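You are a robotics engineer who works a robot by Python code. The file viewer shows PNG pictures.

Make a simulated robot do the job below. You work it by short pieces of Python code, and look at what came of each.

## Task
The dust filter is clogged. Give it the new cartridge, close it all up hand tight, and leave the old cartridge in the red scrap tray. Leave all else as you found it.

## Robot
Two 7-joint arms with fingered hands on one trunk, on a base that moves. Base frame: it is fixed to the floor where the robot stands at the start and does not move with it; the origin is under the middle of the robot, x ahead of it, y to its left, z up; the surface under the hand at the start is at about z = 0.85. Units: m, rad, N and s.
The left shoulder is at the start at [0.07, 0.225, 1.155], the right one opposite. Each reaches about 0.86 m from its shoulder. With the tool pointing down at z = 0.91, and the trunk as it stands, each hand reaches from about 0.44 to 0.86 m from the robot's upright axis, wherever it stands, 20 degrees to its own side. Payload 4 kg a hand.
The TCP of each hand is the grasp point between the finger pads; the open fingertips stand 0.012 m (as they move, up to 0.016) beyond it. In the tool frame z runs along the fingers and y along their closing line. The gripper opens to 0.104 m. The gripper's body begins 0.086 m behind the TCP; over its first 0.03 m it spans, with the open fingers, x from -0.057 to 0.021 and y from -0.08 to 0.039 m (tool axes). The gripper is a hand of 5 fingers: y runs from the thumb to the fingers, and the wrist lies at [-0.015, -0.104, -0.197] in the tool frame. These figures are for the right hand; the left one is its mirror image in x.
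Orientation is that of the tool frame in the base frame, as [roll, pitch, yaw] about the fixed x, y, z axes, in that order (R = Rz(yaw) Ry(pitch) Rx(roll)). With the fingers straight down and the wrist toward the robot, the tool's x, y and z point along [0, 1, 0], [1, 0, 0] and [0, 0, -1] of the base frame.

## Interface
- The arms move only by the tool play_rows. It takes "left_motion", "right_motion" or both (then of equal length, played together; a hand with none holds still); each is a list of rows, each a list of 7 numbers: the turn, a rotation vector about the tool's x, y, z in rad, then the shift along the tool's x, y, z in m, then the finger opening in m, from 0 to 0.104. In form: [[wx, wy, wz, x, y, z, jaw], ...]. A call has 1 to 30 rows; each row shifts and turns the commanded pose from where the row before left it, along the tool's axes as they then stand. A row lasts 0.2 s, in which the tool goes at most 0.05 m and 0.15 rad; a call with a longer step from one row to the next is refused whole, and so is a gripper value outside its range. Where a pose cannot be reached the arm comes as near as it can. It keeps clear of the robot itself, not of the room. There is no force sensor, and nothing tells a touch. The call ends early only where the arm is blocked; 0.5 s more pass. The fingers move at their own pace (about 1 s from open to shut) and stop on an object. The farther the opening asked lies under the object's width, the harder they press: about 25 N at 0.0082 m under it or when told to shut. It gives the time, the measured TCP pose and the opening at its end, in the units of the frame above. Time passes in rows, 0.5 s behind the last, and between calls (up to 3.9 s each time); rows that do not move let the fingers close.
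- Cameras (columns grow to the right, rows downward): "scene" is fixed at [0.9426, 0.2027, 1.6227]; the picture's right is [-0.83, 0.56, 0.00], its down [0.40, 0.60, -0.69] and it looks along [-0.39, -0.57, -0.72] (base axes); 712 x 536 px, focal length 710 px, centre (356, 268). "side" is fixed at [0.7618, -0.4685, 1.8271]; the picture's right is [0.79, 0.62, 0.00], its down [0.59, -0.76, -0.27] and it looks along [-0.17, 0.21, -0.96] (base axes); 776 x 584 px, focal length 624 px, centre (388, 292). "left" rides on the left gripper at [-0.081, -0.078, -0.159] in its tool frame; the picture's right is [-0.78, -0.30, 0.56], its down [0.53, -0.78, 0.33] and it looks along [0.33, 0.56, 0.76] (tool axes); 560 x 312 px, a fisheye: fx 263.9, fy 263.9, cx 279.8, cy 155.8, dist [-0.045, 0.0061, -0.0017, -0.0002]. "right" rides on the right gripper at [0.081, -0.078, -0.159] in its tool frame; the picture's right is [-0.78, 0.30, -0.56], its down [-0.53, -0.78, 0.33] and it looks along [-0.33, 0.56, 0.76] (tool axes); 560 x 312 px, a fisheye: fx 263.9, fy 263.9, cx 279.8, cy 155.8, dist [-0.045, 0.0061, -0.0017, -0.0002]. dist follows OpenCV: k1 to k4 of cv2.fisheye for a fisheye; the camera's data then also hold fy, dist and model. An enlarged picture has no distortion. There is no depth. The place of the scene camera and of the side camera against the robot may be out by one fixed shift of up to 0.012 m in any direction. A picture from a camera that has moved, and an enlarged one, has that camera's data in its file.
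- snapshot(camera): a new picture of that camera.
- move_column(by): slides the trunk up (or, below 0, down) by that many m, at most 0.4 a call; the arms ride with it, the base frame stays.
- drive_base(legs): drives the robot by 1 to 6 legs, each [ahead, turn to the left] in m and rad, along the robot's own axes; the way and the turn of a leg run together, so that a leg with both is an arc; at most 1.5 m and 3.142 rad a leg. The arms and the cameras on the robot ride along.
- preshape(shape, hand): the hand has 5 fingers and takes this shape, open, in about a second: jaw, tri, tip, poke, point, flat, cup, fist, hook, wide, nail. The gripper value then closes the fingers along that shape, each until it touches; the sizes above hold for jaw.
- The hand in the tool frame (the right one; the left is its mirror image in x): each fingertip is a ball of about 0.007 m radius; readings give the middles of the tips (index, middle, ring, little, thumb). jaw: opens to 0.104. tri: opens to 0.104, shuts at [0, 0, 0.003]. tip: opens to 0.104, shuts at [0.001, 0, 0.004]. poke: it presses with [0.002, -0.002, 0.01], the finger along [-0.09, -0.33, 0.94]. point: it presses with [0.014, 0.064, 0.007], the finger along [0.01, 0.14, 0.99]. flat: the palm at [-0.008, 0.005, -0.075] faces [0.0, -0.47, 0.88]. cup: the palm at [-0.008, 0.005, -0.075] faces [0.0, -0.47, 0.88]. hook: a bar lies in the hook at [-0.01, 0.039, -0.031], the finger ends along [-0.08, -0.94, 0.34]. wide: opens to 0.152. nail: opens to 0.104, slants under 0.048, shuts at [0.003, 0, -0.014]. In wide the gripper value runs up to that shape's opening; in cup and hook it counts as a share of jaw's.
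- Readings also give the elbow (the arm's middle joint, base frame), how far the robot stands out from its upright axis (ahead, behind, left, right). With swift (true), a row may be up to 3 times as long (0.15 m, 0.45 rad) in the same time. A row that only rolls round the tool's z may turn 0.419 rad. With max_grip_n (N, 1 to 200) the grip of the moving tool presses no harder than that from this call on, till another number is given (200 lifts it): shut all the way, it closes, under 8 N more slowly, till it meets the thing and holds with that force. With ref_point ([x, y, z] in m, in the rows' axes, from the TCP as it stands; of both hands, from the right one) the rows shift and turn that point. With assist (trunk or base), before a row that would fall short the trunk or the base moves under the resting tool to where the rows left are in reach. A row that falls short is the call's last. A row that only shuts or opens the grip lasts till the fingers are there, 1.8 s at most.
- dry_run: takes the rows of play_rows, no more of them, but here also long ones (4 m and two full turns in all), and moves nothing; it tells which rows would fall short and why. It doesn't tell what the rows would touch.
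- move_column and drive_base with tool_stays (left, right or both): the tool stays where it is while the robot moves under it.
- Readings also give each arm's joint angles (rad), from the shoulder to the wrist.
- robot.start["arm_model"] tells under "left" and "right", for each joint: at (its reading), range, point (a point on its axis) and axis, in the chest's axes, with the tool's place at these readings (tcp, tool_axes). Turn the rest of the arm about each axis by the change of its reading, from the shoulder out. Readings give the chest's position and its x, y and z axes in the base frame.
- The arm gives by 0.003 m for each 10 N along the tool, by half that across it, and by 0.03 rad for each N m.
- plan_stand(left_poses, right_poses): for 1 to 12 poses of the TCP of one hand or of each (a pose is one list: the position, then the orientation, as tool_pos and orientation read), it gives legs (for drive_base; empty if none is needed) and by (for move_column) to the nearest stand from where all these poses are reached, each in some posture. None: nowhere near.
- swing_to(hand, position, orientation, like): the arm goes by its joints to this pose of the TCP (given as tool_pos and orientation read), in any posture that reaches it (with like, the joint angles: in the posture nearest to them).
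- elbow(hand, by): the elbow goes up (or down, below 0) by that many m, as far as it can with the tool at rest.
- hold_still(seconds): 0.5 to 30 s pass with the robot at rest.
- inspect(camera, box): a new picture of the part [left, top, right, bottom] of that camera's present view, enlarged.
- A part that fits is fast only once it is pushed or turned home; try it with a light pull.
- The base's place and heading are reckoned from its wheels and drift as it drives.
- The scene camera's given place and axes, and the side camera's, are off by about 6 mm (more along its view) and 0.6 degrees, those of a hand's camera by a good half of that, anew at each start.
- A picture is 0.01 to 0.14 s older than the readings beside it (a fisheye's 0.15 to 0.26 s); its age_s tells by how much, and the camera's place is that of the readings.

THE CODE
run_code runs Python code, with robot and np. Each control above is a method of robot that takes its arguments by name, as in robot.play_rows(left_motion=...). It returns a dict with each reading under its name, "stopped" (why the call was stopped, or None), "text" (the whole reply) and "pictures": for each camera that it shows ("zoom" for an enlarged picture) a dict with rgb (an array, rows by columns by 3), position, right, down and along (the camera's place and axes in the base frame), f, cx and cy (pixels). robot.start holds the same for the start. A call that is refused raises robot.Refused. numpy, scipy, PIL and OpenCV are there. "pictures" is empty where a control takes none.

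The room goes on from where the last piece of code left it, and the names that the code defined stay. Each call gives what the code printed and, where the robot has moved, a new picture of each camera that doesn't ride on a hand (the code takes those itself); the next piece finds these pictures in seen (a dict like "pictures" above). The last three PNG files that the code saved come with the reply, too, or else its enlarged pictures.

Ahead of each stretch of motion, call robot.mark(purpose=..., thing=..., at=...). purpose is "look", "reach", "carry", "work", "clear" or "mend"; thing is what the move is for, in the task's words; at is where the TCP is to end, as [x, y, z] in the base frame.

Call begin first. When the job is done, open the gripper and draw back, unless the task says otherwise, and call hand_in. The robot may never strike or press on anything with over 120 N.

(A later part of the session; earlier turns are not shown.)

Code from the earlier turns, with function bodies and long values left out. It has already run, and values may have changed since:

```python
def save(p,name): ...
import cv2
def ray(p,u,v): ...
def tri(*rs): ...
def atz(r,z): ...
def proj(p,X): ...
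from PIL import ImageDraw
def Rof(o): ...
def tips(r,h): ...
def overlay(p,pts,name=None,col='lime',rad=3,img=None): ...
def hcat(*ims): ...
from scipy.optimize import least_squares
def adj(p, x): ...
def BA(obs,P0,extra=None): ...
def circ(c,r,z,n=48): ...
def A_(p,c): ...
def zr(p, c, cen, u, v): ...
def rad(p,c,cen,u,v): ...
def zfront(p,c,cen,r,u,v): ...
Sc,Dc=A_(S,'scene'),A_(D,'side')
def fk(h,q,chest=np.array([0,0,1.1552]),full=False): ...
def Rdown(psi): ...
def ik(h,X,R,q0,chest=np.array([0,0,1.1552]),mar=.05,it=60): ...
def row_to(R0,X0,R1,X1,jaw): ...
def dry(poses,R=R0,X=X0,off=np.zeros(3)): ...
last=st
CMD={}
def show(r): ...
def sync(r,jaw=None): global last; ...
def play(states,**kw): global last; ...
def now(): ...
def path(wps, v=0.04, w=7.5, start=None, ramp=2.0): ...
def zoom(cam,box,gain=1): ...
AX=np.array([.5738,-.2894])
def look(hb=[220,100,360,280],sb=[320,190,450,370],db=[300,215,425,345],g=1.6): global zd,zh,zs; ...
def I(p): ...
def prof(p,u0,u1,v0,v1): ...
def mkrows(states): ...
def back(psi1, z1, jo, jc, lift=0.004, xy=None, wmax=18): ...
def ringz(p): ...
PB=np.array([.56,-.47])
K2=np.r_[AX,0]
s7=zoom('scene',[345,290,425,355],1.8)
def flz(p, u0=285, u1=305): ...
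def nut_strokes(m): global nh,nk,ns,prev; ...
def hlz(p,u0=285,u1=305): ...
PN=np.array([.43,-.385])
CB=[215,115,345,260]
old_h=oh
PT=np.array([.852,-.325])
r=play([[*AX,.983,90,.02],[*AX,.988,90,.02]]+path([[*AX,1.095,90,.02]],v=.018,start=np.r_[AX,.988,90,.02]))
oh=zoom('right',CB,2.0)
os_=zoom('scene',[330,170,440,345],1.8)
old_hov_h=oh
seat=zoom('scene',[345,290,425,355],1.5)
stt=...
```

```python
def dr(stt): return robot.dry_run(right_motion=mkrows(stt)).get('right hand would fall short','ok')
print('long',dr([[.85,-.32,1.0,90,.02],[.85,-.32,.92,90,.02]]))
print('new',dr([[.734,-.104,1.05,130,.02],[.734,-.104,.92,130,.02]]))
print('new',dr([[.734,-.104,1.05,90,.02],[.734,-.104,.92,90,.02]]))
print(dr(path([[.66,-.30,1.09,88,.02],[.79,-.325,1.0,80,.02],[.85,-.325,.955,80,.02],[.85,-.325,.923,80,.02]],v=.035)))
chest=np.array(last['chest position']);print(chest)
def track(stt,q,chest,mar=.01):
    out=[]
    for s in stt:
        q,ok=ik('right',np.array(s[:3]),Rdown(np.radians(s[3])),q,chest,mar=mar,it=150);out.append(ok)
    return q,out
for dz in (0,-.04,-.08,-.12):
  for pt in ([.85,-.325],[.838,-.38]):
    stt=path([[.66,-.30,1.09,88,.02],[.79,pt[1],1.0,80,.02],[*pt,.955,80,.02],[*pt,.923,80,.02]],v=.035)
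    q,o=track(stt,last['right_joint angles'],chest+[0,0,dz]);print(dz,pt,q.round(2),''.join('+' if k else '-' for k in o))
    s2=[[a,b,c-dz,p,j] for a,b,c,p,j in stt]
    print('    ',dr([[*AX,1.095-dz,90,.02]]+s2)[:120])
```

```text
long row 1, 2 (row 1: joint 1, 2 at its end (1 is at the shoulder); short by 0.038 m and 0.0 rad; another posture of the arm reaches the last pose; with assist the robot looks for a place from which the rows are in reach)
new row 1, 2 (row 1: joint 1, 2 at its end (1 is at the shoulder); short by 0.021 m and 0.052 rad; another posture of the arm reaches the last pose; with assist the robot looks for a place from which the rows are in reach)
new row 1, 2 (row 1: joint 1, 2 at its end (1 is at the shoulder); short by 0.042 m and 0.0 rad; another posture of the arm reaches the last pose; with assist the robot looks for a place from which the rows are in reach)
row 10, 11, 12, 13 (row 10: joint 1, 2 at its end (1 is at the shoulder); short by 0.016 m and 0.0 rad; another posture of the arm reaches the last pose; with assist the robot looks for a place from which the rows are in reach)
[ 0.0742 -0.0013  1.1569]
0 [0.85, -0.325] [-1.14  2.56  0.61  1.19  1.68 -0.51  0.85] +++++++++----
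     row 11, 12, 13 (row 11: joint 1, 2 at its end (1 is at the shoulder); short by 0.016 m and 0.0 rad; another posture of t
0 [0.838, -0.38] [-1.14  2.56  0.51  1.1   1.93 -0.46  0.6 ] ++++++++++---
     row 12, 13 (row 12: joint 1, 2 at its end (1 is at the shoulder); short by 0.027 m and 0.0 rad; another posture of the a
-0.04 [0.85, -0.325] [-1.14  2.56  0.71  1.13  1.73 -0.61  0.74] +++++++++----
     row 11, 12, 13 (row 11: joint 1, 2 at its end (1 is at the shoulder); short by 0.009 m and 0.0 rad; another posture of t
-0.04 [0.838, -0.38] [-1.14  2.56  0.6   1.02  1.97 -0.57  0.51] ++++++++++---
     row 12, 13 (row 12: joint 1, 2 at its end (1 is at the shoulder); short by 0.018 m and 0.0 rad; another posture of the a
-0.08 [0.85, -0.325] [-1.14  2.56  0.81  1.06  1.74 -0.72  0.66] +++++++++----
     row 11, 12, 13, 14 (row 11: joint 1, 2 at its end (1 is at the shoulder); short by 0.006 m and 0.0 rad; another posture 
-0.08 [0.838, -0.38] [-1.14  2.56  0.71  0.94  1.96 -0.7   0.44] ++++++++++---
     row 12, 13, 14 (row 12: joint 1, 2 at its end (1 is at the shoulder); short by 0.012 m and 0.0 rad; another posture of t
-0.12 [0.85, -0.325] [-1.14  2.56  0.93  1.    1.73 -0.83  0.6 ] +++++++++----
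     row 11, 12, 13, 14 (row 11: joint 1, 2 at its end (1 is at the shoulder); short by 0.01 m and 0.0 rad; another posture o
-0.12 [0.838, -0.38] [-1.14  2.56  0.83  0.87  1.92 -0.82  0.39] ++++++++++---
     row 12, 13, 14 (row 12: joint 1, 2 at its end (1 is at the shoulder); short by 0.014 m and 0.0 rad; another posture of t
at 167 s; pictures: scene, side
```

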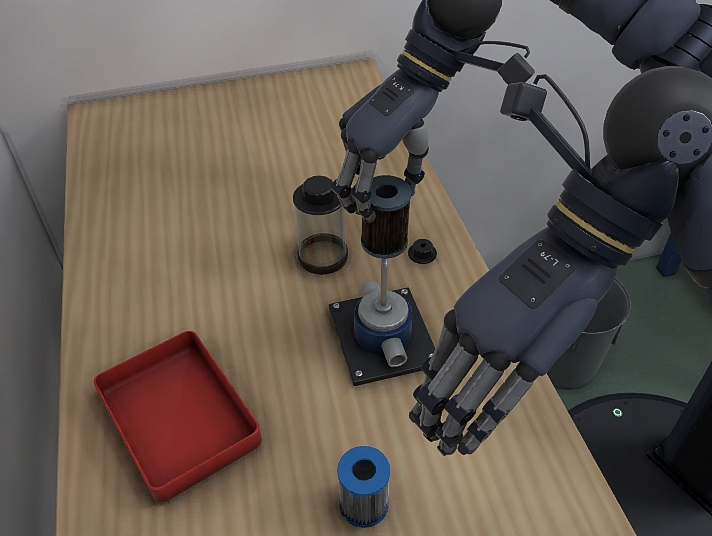

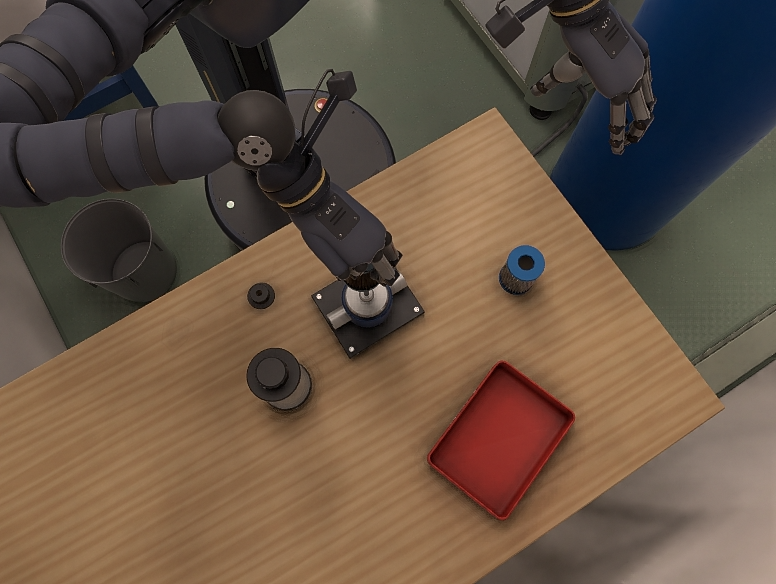

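```python
bx,by,bh=last['robot x, y, heading'];print(bx,by,bh)
def moved(stt,a,t):
    # states as seen from the present stand if the base had gone a ahead and t to the left
    c=np.array([bx,by]);dp=np.array([a*np.cos(t/2),a*np.sin(t/2)]);Rm=np.array([[np.cos(t),np.sin(t)],[-np.sin(t),np.cos(t)]])
    return [[*(c+Rm@(np.array(s[:2])-c-dp)),s[2],s[3]-np.degrees(t),s[4]] for s in stt]
NC=np.array([.7341,-.1041])
tray=[[.79,-.325,1.0,85,.02],[.852,-.325,.955,85,.02],[.852,-.325,.923,85,.02],[.852,-.325,.98,85,.02]]
def newc(p): return [[.76,-.15,.99,p,.02],[*NC,.97,p,.02],[*NC,.92,p,.02],[*NC,.98,p,.02],[.62,-.24,1.09,p,.02],[*AX,1.095,p,.02],[*AX,.98,p,.02],[*AX,1.04,p,.02]]
nut=[[*PN,1.0,110,.02],[*PN,.866,110,.02],[*PN,1.0,130,.02],[*AX,1.04,200,.02],[*AX,1.01,200,.02],[*AX,1.01,100,.02],[*AX,1.01,0,.02],[*AX,1.01,100,.02],[*AX,1.01,200,.02]]
bowl=[[*AX,1.05,130,.02],[*PB,1.04,120,.02],[*PB,.987,120,.02],[*PB,1.16,150,.02],[*AX,1.18,190,.02],[*AX,1.04,190,.02],[*AX,1.04,100,.02],[*AX,1.04,0,.02]]
for a,t in [(.06,0),(.08,0),(.1,0),(.05,.1),(.04,.15),(.03,.2),(0,.25)]:
    print(a,t)
    for nm,s in (('tray+new90',tray+newc(90)),('tray+new130',tray+newc(130)),('nut',nut),('bowl',[[*AX,1.01,100,.02]]+bowl)):
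        print('   ',nm,dr(moved(s,a,t))[:110])
```

```text
0.0722 -0.001 0.002
0.06 0
    tray+new90 row 3, 6, 7, 8 (row 3: joint 1, 2 at its end (1 is at the shoulder); short by 0.01 m and 0.0 rad; another post
    tray+new130 row 3, 7 (row 3: joint 1, 2 at its end (1 is at the shoulder); short by 0.01 m and 0.0 rad; another posture of
    nut ok
    bowl ok
0.08 0
    tray+new90 row 6, 7, 8 (row 6: joint 1, 2 at its end (1 is at the shoulder); short by 0.01 m and 0.0 rad; another posture
    tray+new130 ok
    nut ok
    bowl ok
0.1 0
    tray+new90 row 7, 8 (row 7: joint 1, 2 at its end (1 is at the shoulder); short by 0.039 m and 0.0 rad; another posture o
    tray+new130 ok
    nut row 1, 2 (row 1: joint 4 at its end (1 is at the shoulder); short by 0.048 m and 0.052 rad; another posture of
    bowl ok
0.05 0.1
    tray+new90 ok
    tray+new130 ok
    nut ok
    bowl ok
0.04 0.15
    tray+new90 ok
    tray+new130 ok
    nut ok
    bowl ok
0.03 0.2
    tray+new90 ok
    tray+new130 ok
    nut ok
    bowl ok
0 0.25
    tray+new90 ok
    tray+new130 ok
    nut ok
    bowl ok
at 167 s; pictures: scene, side
```

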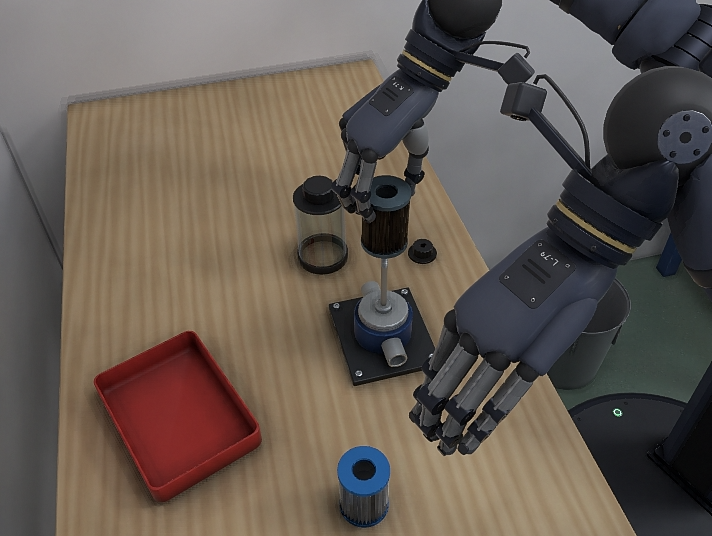

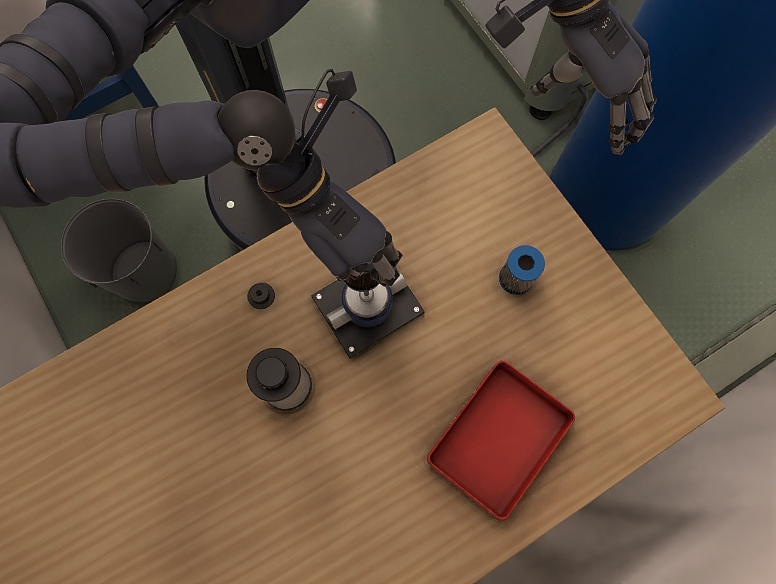

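```python
old_cmd=now().copy();old_r=last
cs0=zoom('scene',[345,165,425,265],1.8)
r=robot.drive_base(legs=[[0.04,0.15]]);show(r);print(r['robot x, y, heading'],r['chest position'],r['chest axes'])
b2=r['robot x, y, heading'];t=b2[2]-bh
pe=np.array(b2[:2])+np.array([[np.cos(t),-np.sin(t)],[np.sin(t),np.cos(t)]])@(old_cmd[:2]-[bx,by])
print('expected',pe,90+np.degrees(t))
last=r
c=proj(Sc,np.array(r['right_tool_pos']))[0];cs1=zoom('scene',[c[0]-45,c[1]-40,c[0]+45,c[1]+70],1.8)
hcat(I(cs0),I(cs1)).save('z1.png')
zh=zoom('right',[90,60,300,280],1.5);save(zh,'z2.png');print({a:b for a,b in zh.items() if a!='rgb'})
```

```text
t 168.7 stopped None pos [0.6509, -0.2114, 1.0975] rpy [-179.9   -0.4   98.1] w 0.0449 q [-0.634, 2.0, 0.929, 2.066, 1.499, -1.187, 0.911] elb [0.3601, -0.4836, 1.2748]
[0.1151, 0.0016, 0.152] [0.113, 0.0007, 1.1578] [[0.9889, 0.1489, 0.0006], [-0.1489, 0.9889, 0.0007], [-0.0005, -0.0008, 1.0]]
expected [ 0.65416553 -0.20860341] 98.59436692696235
{'position': array([ 0.5614, -0.1424,  1.2581]), 'right': array([ 0.4031, -0.7297,  0.5523]), 'down': array([-0.6951, -0.6367, -0.334 ]), 'along': array([ 0.5954, -0.2493, -0.7638]), 'f': 480.3, 'cx': 507.1, 'cy': 236.1, 'age_s': 0.193}
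at 169 s; pictures: scene, side, z1.png, z2.png
```

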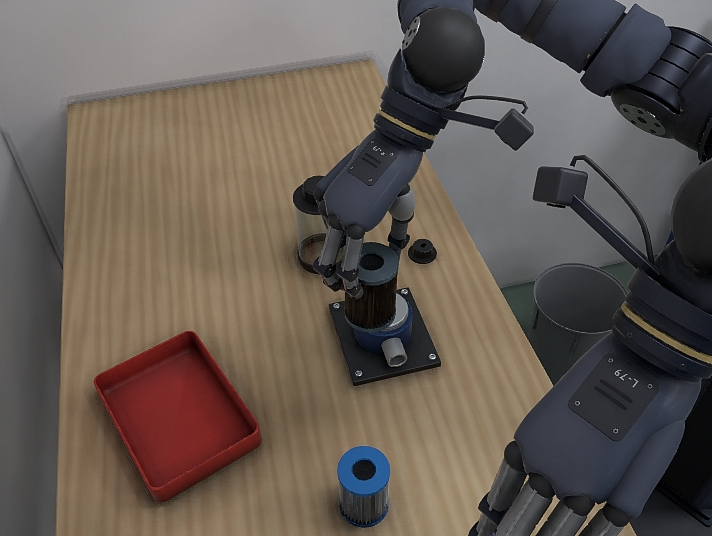

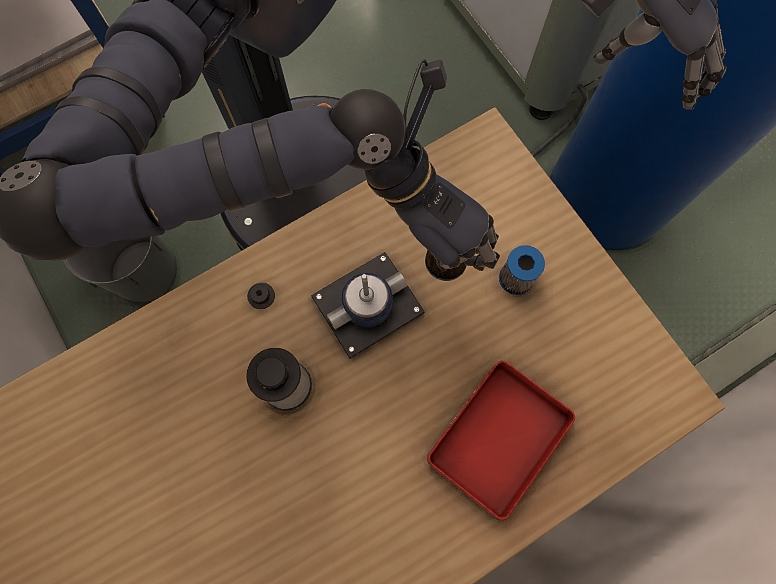

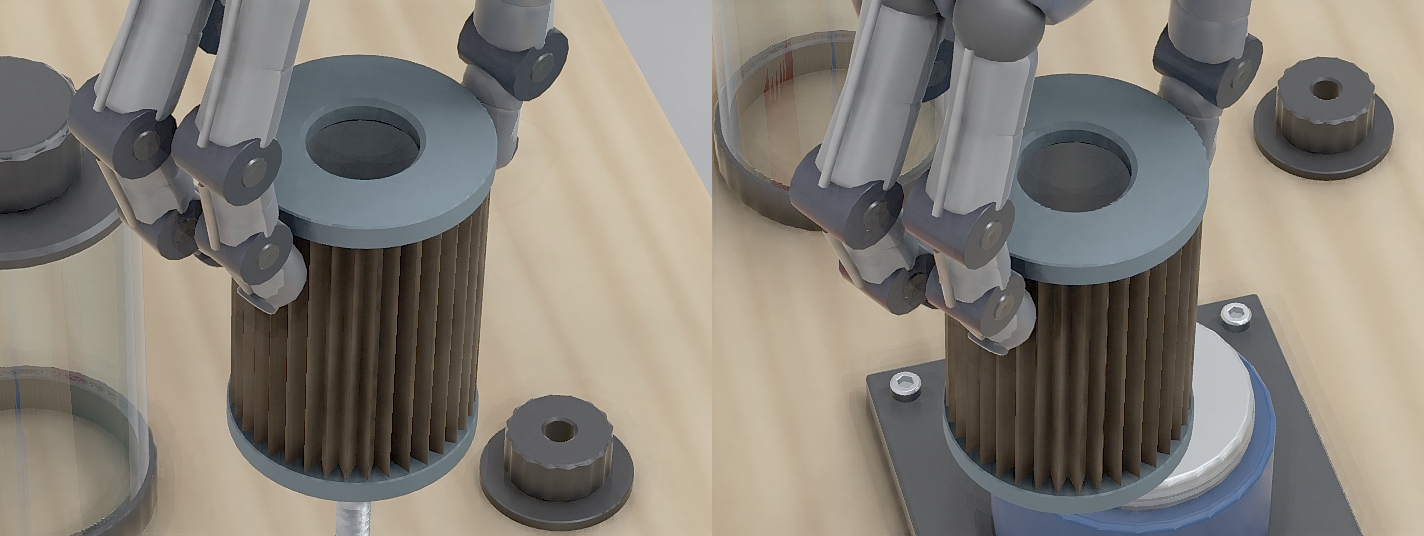

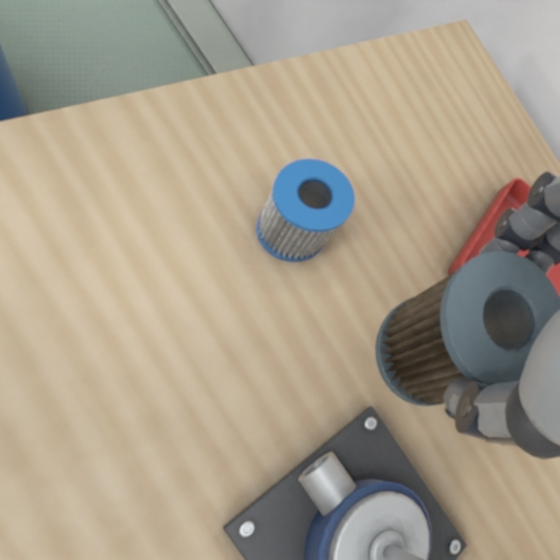

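```python
a=atz(ray(A_(cs0,'scene'),364,142),1.104);b=atz(ray(A_(cs1,'scene'),364,166),1.104);print(a,b,old_cmd[:2]+(b-a)[:2])
print('new cart by hand cam',atz(ray(A_(zh,'right'),314,193),.9282),'screws',atz(ray(A_(zh,'right'),371,423),.8618),atz(ray(A_(zh,'right'),247,528),.8618))
CMD['X']=np.r_[old_cmd[:2]+(b-a)[:2],old_cmd[2]];CMD['psi']=98.5;CMD['R']=Rdown(np.radians(98.5))
PT=np.array([.855,-.325])
stt=path([[.79,-.295,1.04,92,.02],[*PT,.965,90,.02],[*PT,.936,90,.02]],v=.035)+[[*PT,.928,90,.02],[*PT,.9235,90,.02]]
t=dr(stt);print(t)
if t=='ok':
    r=play(stt)
    oh=zoom('right',[190,115,345,290],1.6);os_=zoom('scene',[110,320,270,490],1.5);hcat(I(oh),I(os_)).save('z1.png')
```

```text
[ 0.5715 -0.2926  1.104 ] [ 0.6486 -0.2124  1.104 ] [ 0.6509 -0.2092]
new cart by hand cam [ 0.7334 -0.1077  0.9282] screws [ 0.6403 -0.2535  0.8618] [ 0.5457 -0.2191  0.8618]
ok
t 171.8 stopped None pos [0.8547, -0.3286, 0.9244] rpy [-1.798e+02 -1.000e-01  8.980e+01] w 0.0446 q [-1.166, 2.309, 0.695, 1.201, 1.73, -0.576, 0.524] elb [0.468, -0.4132, 1.2314]
at 172 s; pictures: scene, side, z1.png
```

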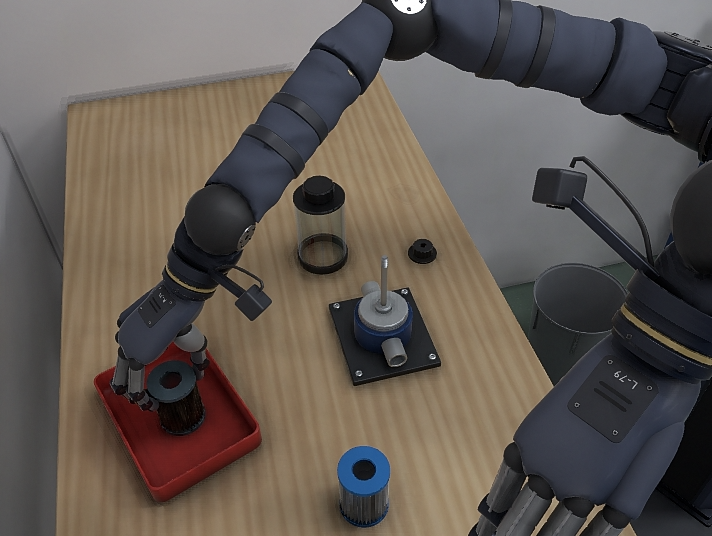

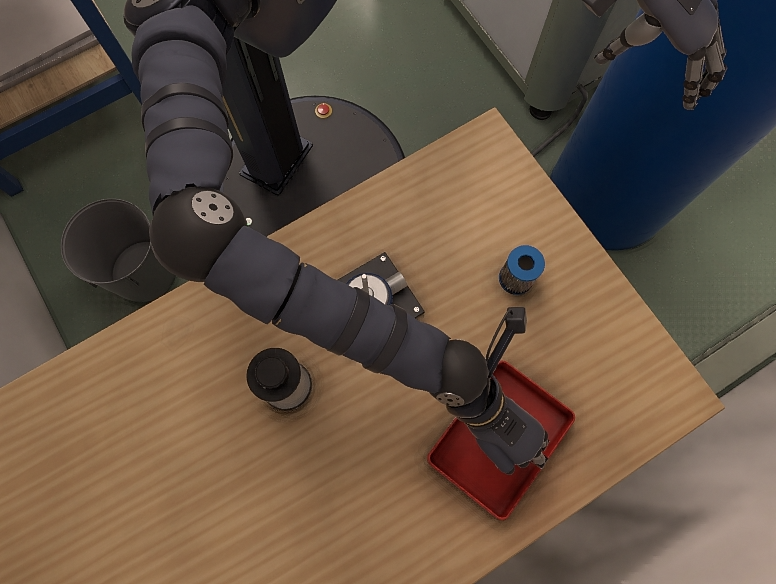

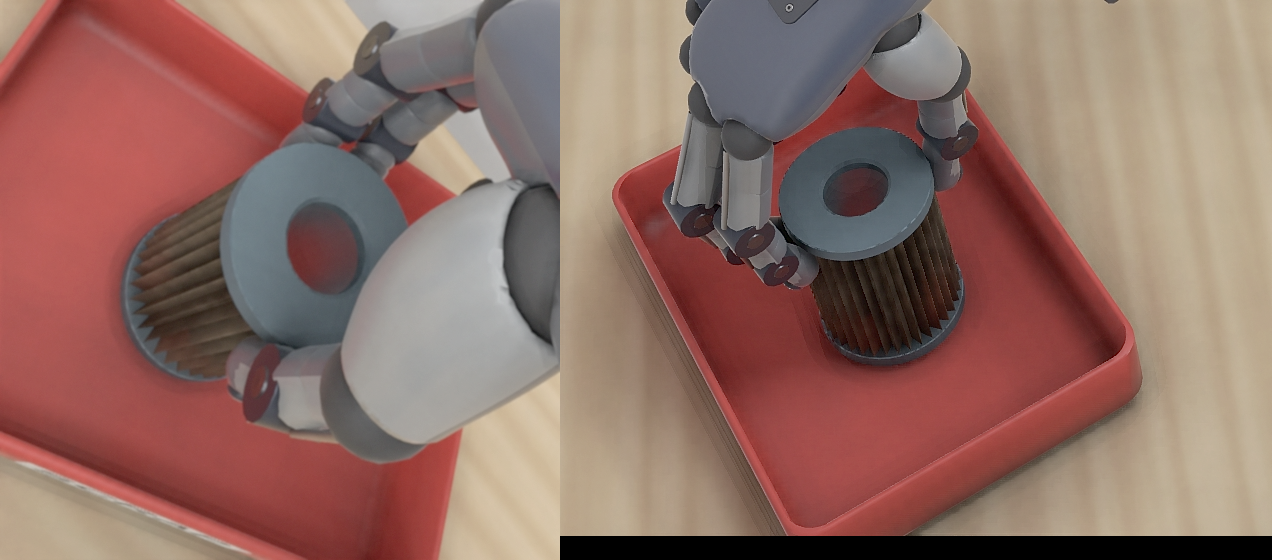

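```python
robot.mark(purpose='clear',thing='old cartridge',at=[*PT,.965])
r=play([[*PT,.9235,90,.082],[*PT,.936,90,.082],[*PT,.96,90,.082]])
robot.mark(purpose='reach',thing='new cartridge',at=[*NC,.920])
stt=path([[.835,-.285,.985,90,.086],[.755,-.14,.985,90,.088],[*NC,.955,90,.088],[*NC,.920,90,.086]],v=.035)
t=dr(stt);print(t)
if t=='ok':
    r=play(stt)
    oh=zoom('right',CB,2.0);os_=zoom('scene',[300,410,430,535],1.5);hcat(I(oh),I(os_)).save('z1.png')
```

```text
t 173.8 stopped None pos [0.8529, -0.3301, 0.9597] rpy [-1.798e+02 -1.000e-01  8.980e+01] w 0.0839 q [-1.098, 2.293, 0.71, 1.211, 1.756, -0.649, 0.485] elb [0.4573, -0.4135, 1.2487]
ok
t 176.5 stopped None pos [0.7341, -0.1053, 0.9223] rpy [-1.798e+02 -1.000e-01  8.980e+01] w 0.0841 q [-1.049, 2.548, 0.728, 1.819, 1.122, -0.834, 1.595] elb [0.4903, -0.3462, 1.2853]
at 176 s; pictures: scene, side, z1.png
```

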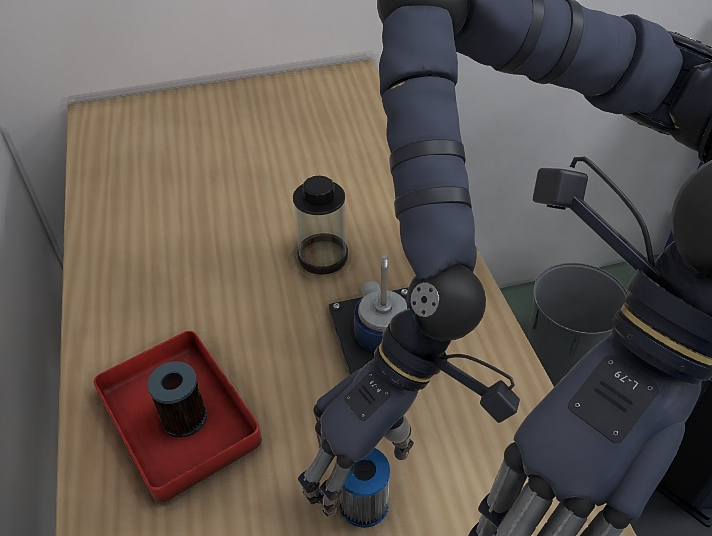

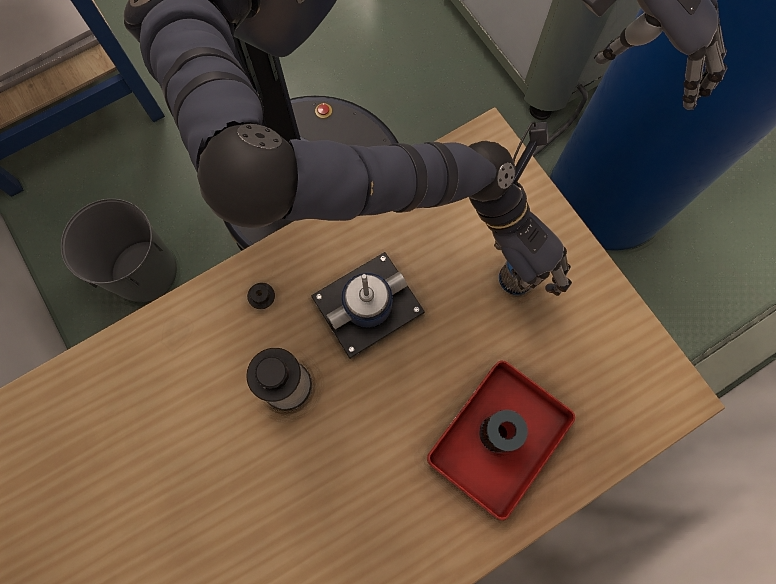

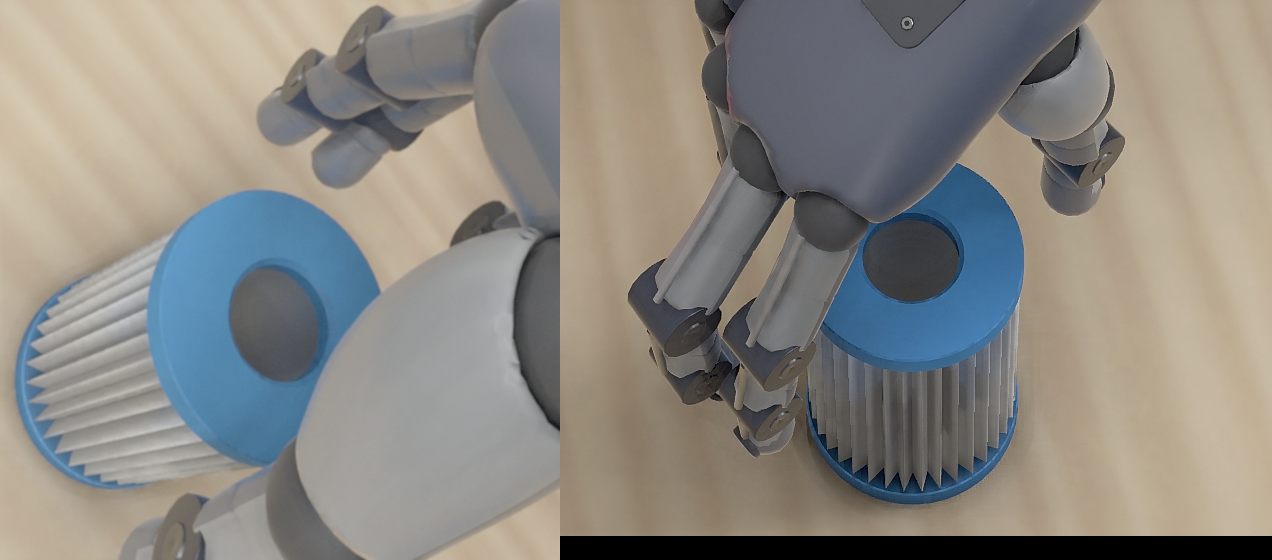

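```python
r=play([[*NC,.920,90,.02]],max_grip_n=15);print(r['right_fingertips'])
robot.mark(purpose='carry',thing='new cartridge, onto the rod',at=[*AX,.98])
stt=path([[.732,-.106,.96,90,.02],[.69,-.155,1.06,90,.02],[.60,-.26,1.103,90,.02],[*AX,1.092,90,.02]],v=.03,ramp=2.5)
t=dr(stt);print(t)
if t=='ok' and r['right_gripper_width']>.04:
    r=play(stt);print(r['right_fingertips'])
    oh=zoom('right',CB,2.0);cs2=zoom('scene',[345,165,425,265],1.8)
    hcat(I(old_hov_h),I(oh)).save('z1.png');hcat(I(cs0),I(cs2)).save('z2.png')
    zd=zoom('side',[325,235,410,320],1.8);save(zd,'z3.png')
```

```text
t 178.0 stopped None pos [0.7343, -0.1058, 0.9225] rpy [-1.798e+02 -1.000e-01  8.980e+01] w 0.0448 q [-1.049, 2.546, 0.728, 1.819, 1.122, -0.833, 1.595] elb [0.4933, -0.3444, 1.2896]
[[0.01, 0.0292, 0.0042], [-0.0091, 0.0301, 0.0035], [-0.0245, -0.0071, -0.0601], [-0.0345, -0.0076, -0.0661], [-0.0003, -0.0317, 0.0029]]
ok
t 181.2 stopped None pos [0.5738, -0.2891, 1.0944] rpy [ 1.80e+02 -1.00e-01  8.98e+01] w 0.0447 q [-0.152, 1.637, 0.649, 2.285, 1.445, -1.496, 0.892] elb [0.2866, -0.5313, 1.1858]
[[0.0091, 0.0292, 0.0034], [-0.0091, 0.0301, 0.0035], [-0.0253, -0.0053, -0.065], [-0.0366, -0.0061, -0.0706], [-0.0003, -0.0317, 0.0029]]
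at 181 s; pictures: scene, side, z1.png, z2.png, z3.png
```

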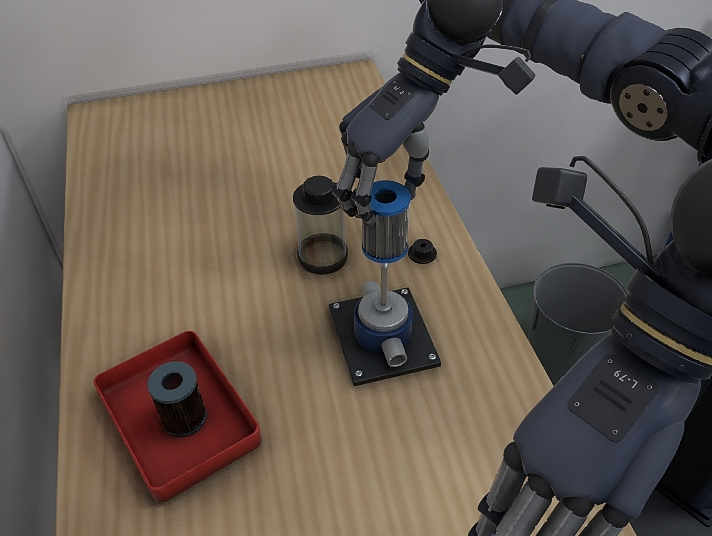

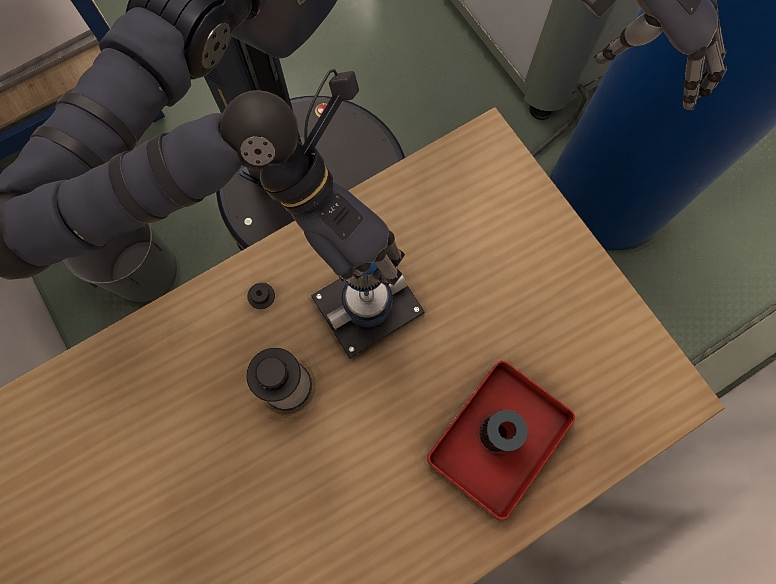

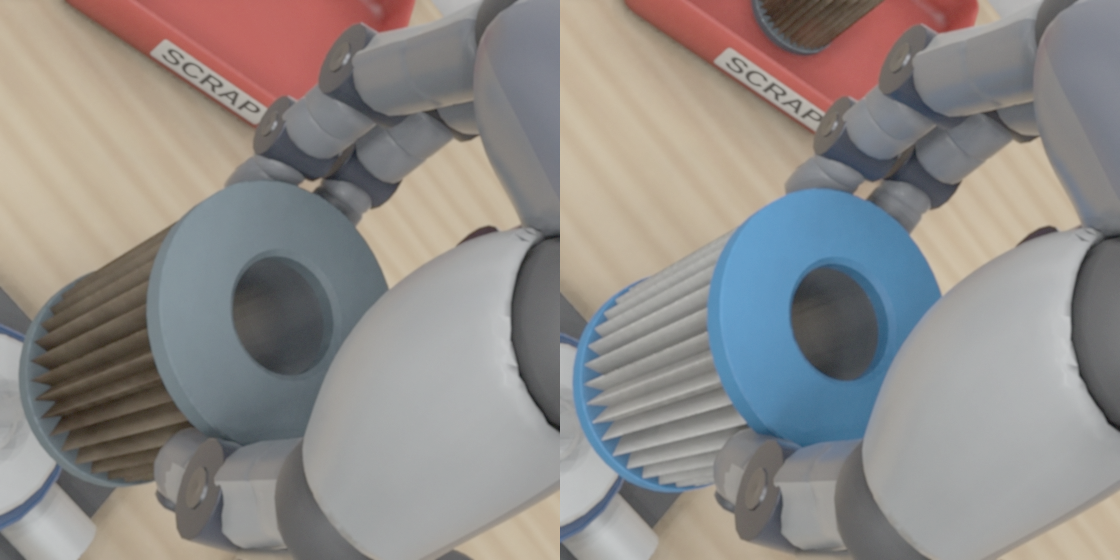

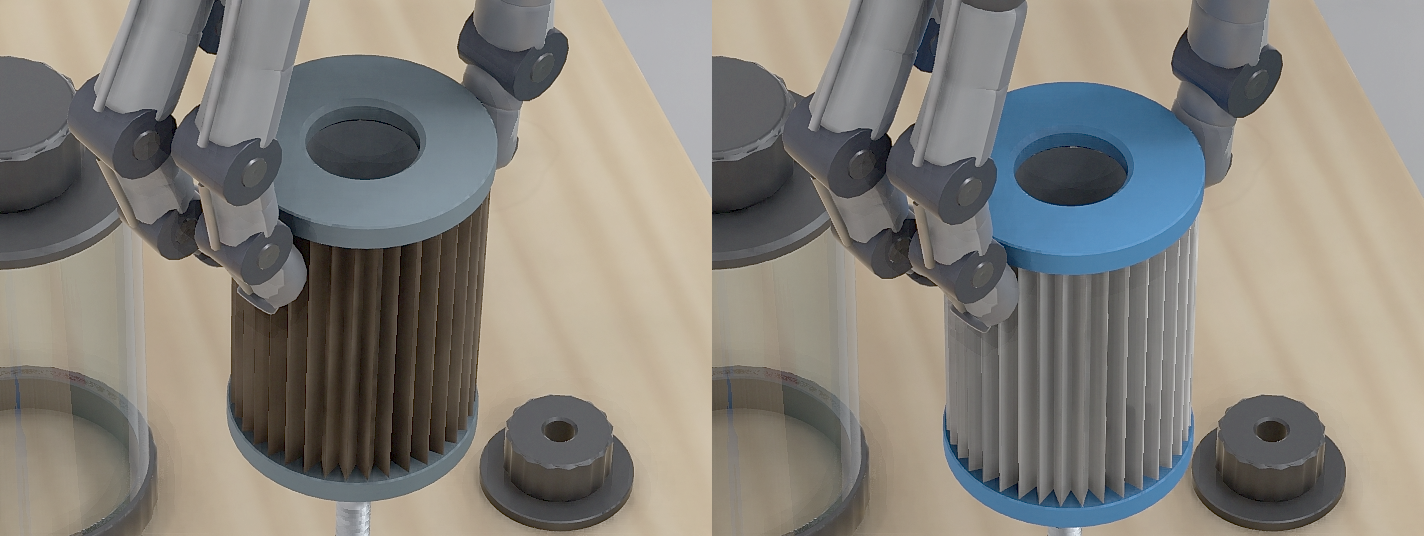

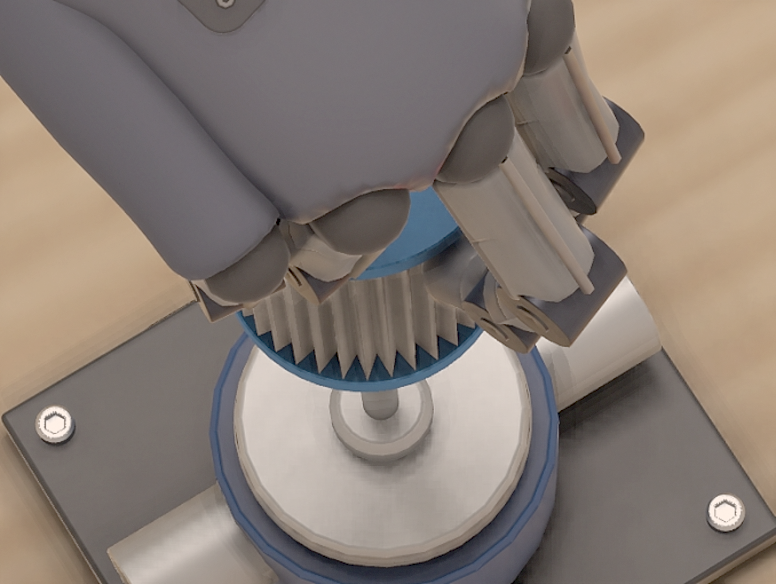

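```python
def fitcirc(views,r,x0):
    # views: [(picture (calibrated), [(u,v),...])]; level circle of radius r
    def res(x):
        out=[]
        for p,uv in views:
            for u,v in uv:
                o,dd=ray(p,u,v);q=o+dd*(x[2]-o[2])/dd[2];out.append(np.hypot(*(q[:2]-x[:2]))-r)
        return np.array(out)*1000
    s=least_squares(res,x0,x_scale=.001);return s.x.round(4),s.fun.round(2)
def edgepts(p,c,r,angs,win=9,sign=0,chan=None):
    a=np.asarray(p['rgb']).astype('float32');a=cv2.GaussianBlur(a,(0,0),1.0);out=[]
    for t in np.radians(angs):
        e=np.array([np.cos(t),np.sin(t),0]);m=proj(p,np.array(c)+r*e)[0]
        tg=proj(p,np.array(c)+r*np.array([np.cos(t+.01),np.sin(t+.01),0]))[0]-m;n=np.array([tg[1],-tg[0]]);n/=np.linalg.norm(n)
        if n@(m-proj(p,np.array(c))[0])<0:n=-n
        s=np.arange(-win,win+.01,.25);xy=(m+s[:,None]*n).astype('float32')
        if xy.min()<0 or xy[:,0].max()>a.shape[1]-1 or xy[:,1].max()>a.shape[0]-1: continue
        g=cv2.remap(a,xy[:,0][None],xy[:,1][None],cv2.INTER_LINEAR)[0]
        g=g@np.array(chan if chan is not None else [1/3]*3);dg=np.gradient(g)
        i=np.argmax(abs(dg) if sign==0 else sign*dg);out.append(tuple(xy[i]))
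    return out
def dots(p,uv,im=None,col='lime'):
    im=im or I(p);dr_=ImageDraw.Draw(im)
    for u,v in uv: dr_.ellipse([u-1.5,v-1.5,u+1.5,v+1.5],outline=col)
    return im
ps,pd_=A_(cs2,'scene'),A_(zd,'side')
c0,_=fitcirc([(ps,[(231,436),(482,444),(355,527)]),(pd_,[(362,391),(280,366),(440,371)])],.028,[.574,-.289,1.02]);print(c0,_)
us=edgepts(ps,c0,.028,range(-20,135,10),6,1,[1,0,-1]);ud=edgepts(pd_,c0,.028,range(-100,0,10),6,1,[1,0,-1])
print(fitcirc([(ps,us),(pd_,ud)],.028,c0))
hcat(dots(cs2,us),dots(zd,ud)).save('z1.png')
print('old',fitcirc([(A_(cs0,'scene'),[(227,408),(479,416),(352,502)])],.028,[.574,-.289,1.024]))
print('spigot',rad(seat,'scene',K2,273,135),rad(seat,'scene',K2,415,135),'boss',rad(seat,'scene',K2,137,160),rad(seat,'scene',K2,549,160), zfront(seat,'scene',K2,.0112,343,197))
print('top',atz(ray(ps,1071-712,170),c0[2]+.08))
```

```text
[ 0.5743 -0.2889  1.0216] [ 0.22  0.19  0.02 -0.11  0.09  0.02]
(array([ 0.5745, -0.2889,  1.0217]), array([ 0.24,  0.15,  0.11,  0.15,  0.11,  0.14,  0.1 ,  0.2 , -0.  ,
       -0.2 , -0.02, -0.2 , -0.16, -0.07, -0.04,  0.03,  0.14,  0.06,
       -0.02, -0.01, -0.19, -0.03, -0.21, -0.19, -0.26, -0.33]))
old (array([ 0.5769, -0.287 ,  1.0325]), array([-0., -0., -0.]))
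spigot (-0.0113, 0.9108) (0.0113, 0.9118) boss (-0.0331, 0.9056) (0.0329, 0.9085) 0.909
top [ 0.5761 -0.2882  1.1016]
at 181 s; pictures: z1.png
```

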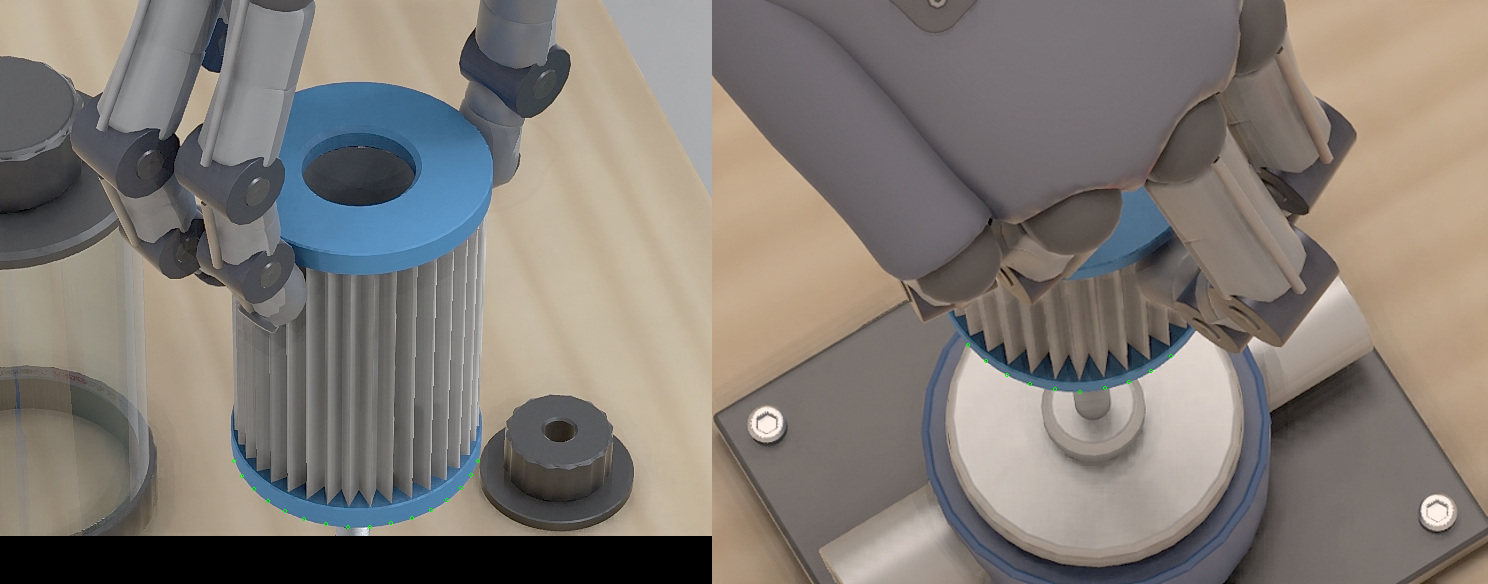

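```python
A2=AX+[-.0006,-.0006]
stt=path([[*A2,1.07,90,.02],[*A2,.995,90,.02]],v=.016)+[[*A2,z,90,.02] for z in (.990,.986,.983,.980,.9785)]
r=play(stt);print(r['right_fingertips'])
s8=zoom('scene',[345,290,425,355],1.8);hcat(I(s7),I(s8)).save('z1.png')
oh=zoom('right',CB,2.0);hcat(I(old_h),I(oh)).save('z2.png')
```

```text
t 184.2 stopped None pos [0.5726, -0.2909, 0.9809] rpy [1.80e+02 1.00e-01 8.98e+01] w 0.0447 q [-0.318, 1.407, 0.482, 2.398, 1.075, -1.389, 0.906] elb [0.2701, -0.5313, 1.1097]
[[0.0091, 0.0292, 0.0034], [-0.0091, 0.0301, 0.0035], [-0.0253, -0.0053, -0.065], [-0.0366, -0.0061, -0.0706], [-0.0003, -0.0317, 0.0029]]
at 184 s; pictures: scene, side, z1.png, z2.png
```

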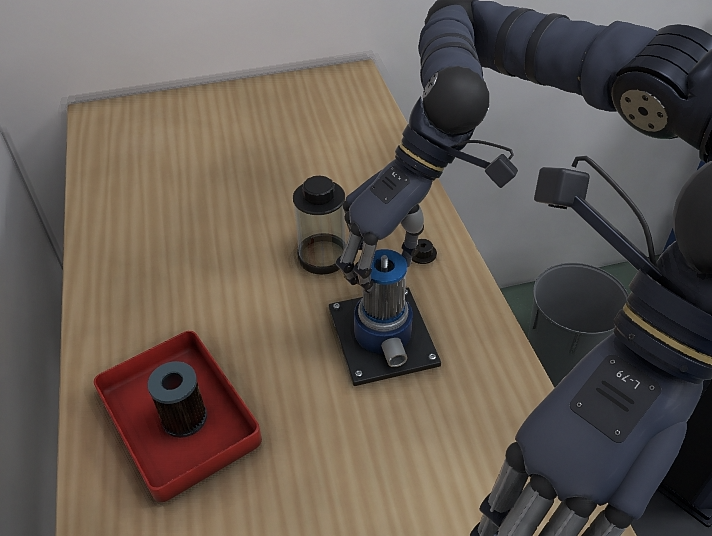

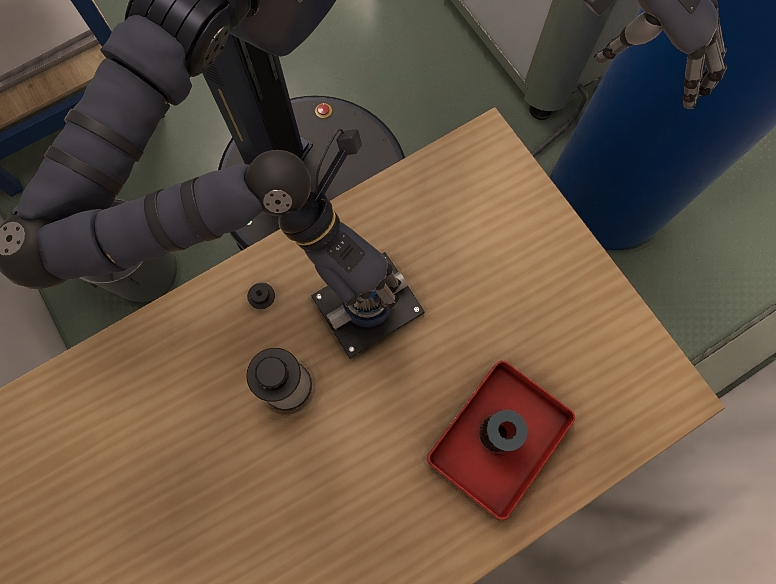

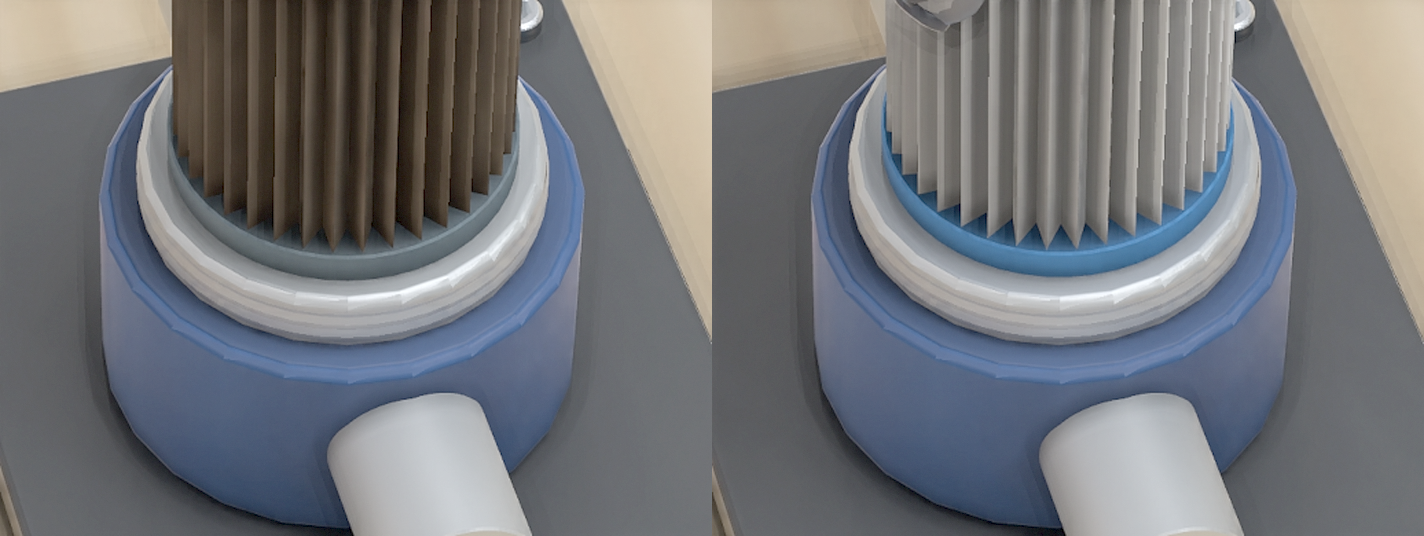

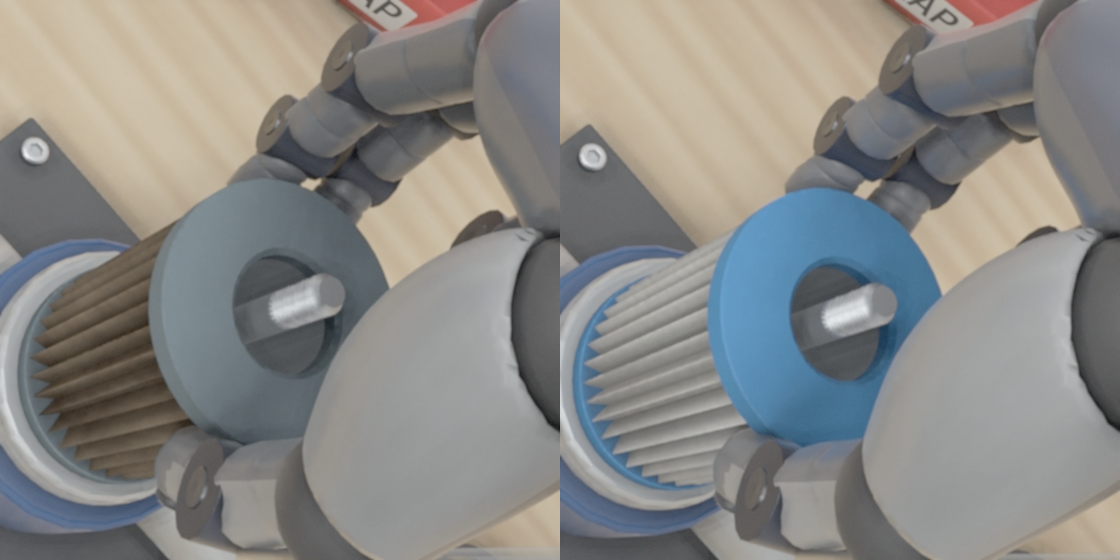

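```python
zn=zoom('side',[240,278,285,314],1.8);save(zn,'z2.png')
pn=atz(ray(A_(cs0,'scene'),559,429),.869);print(pn)
PN2=pn[:2]
rel=[[*A2,.9785,90,.08],[*A2,.992,90,.08],[*A2,1.015,90,.08]]
stt=path([[.555,-.302,1.04,92,.075],[.47,-.358,1.02,104,.06],[*PN2,.93,110,.052],[*PN2,.8655,110,.048]],v=.03,start=np.array(rel[-1]))
more=[[*PN2,.95,115,.002],[.49,-.35,1.03,160,.002],[*AX,1.04,200,.002],[*AX,1.01,200,.002],[*AX,1.01,100,.002],[*AX,1.01,0,.002],[*AX,1.01,100,.002],[*AX,1.01,200,.002]]
print(dr(rel+stt+more))
for psi in (110,130,150):
    print(psi,dr(rel+[[.47,-.358,1.02,psi,.06],[*PN2,.93,psi,.05],[*PN2,.8655,psi,.05]]+more[1:]))
```

```text
[ 0.4311 -0.3838  0.869 ]
ok
110 ok
130 ok
150 ok
at 184 s; pictures: scene, side, z2.png
```

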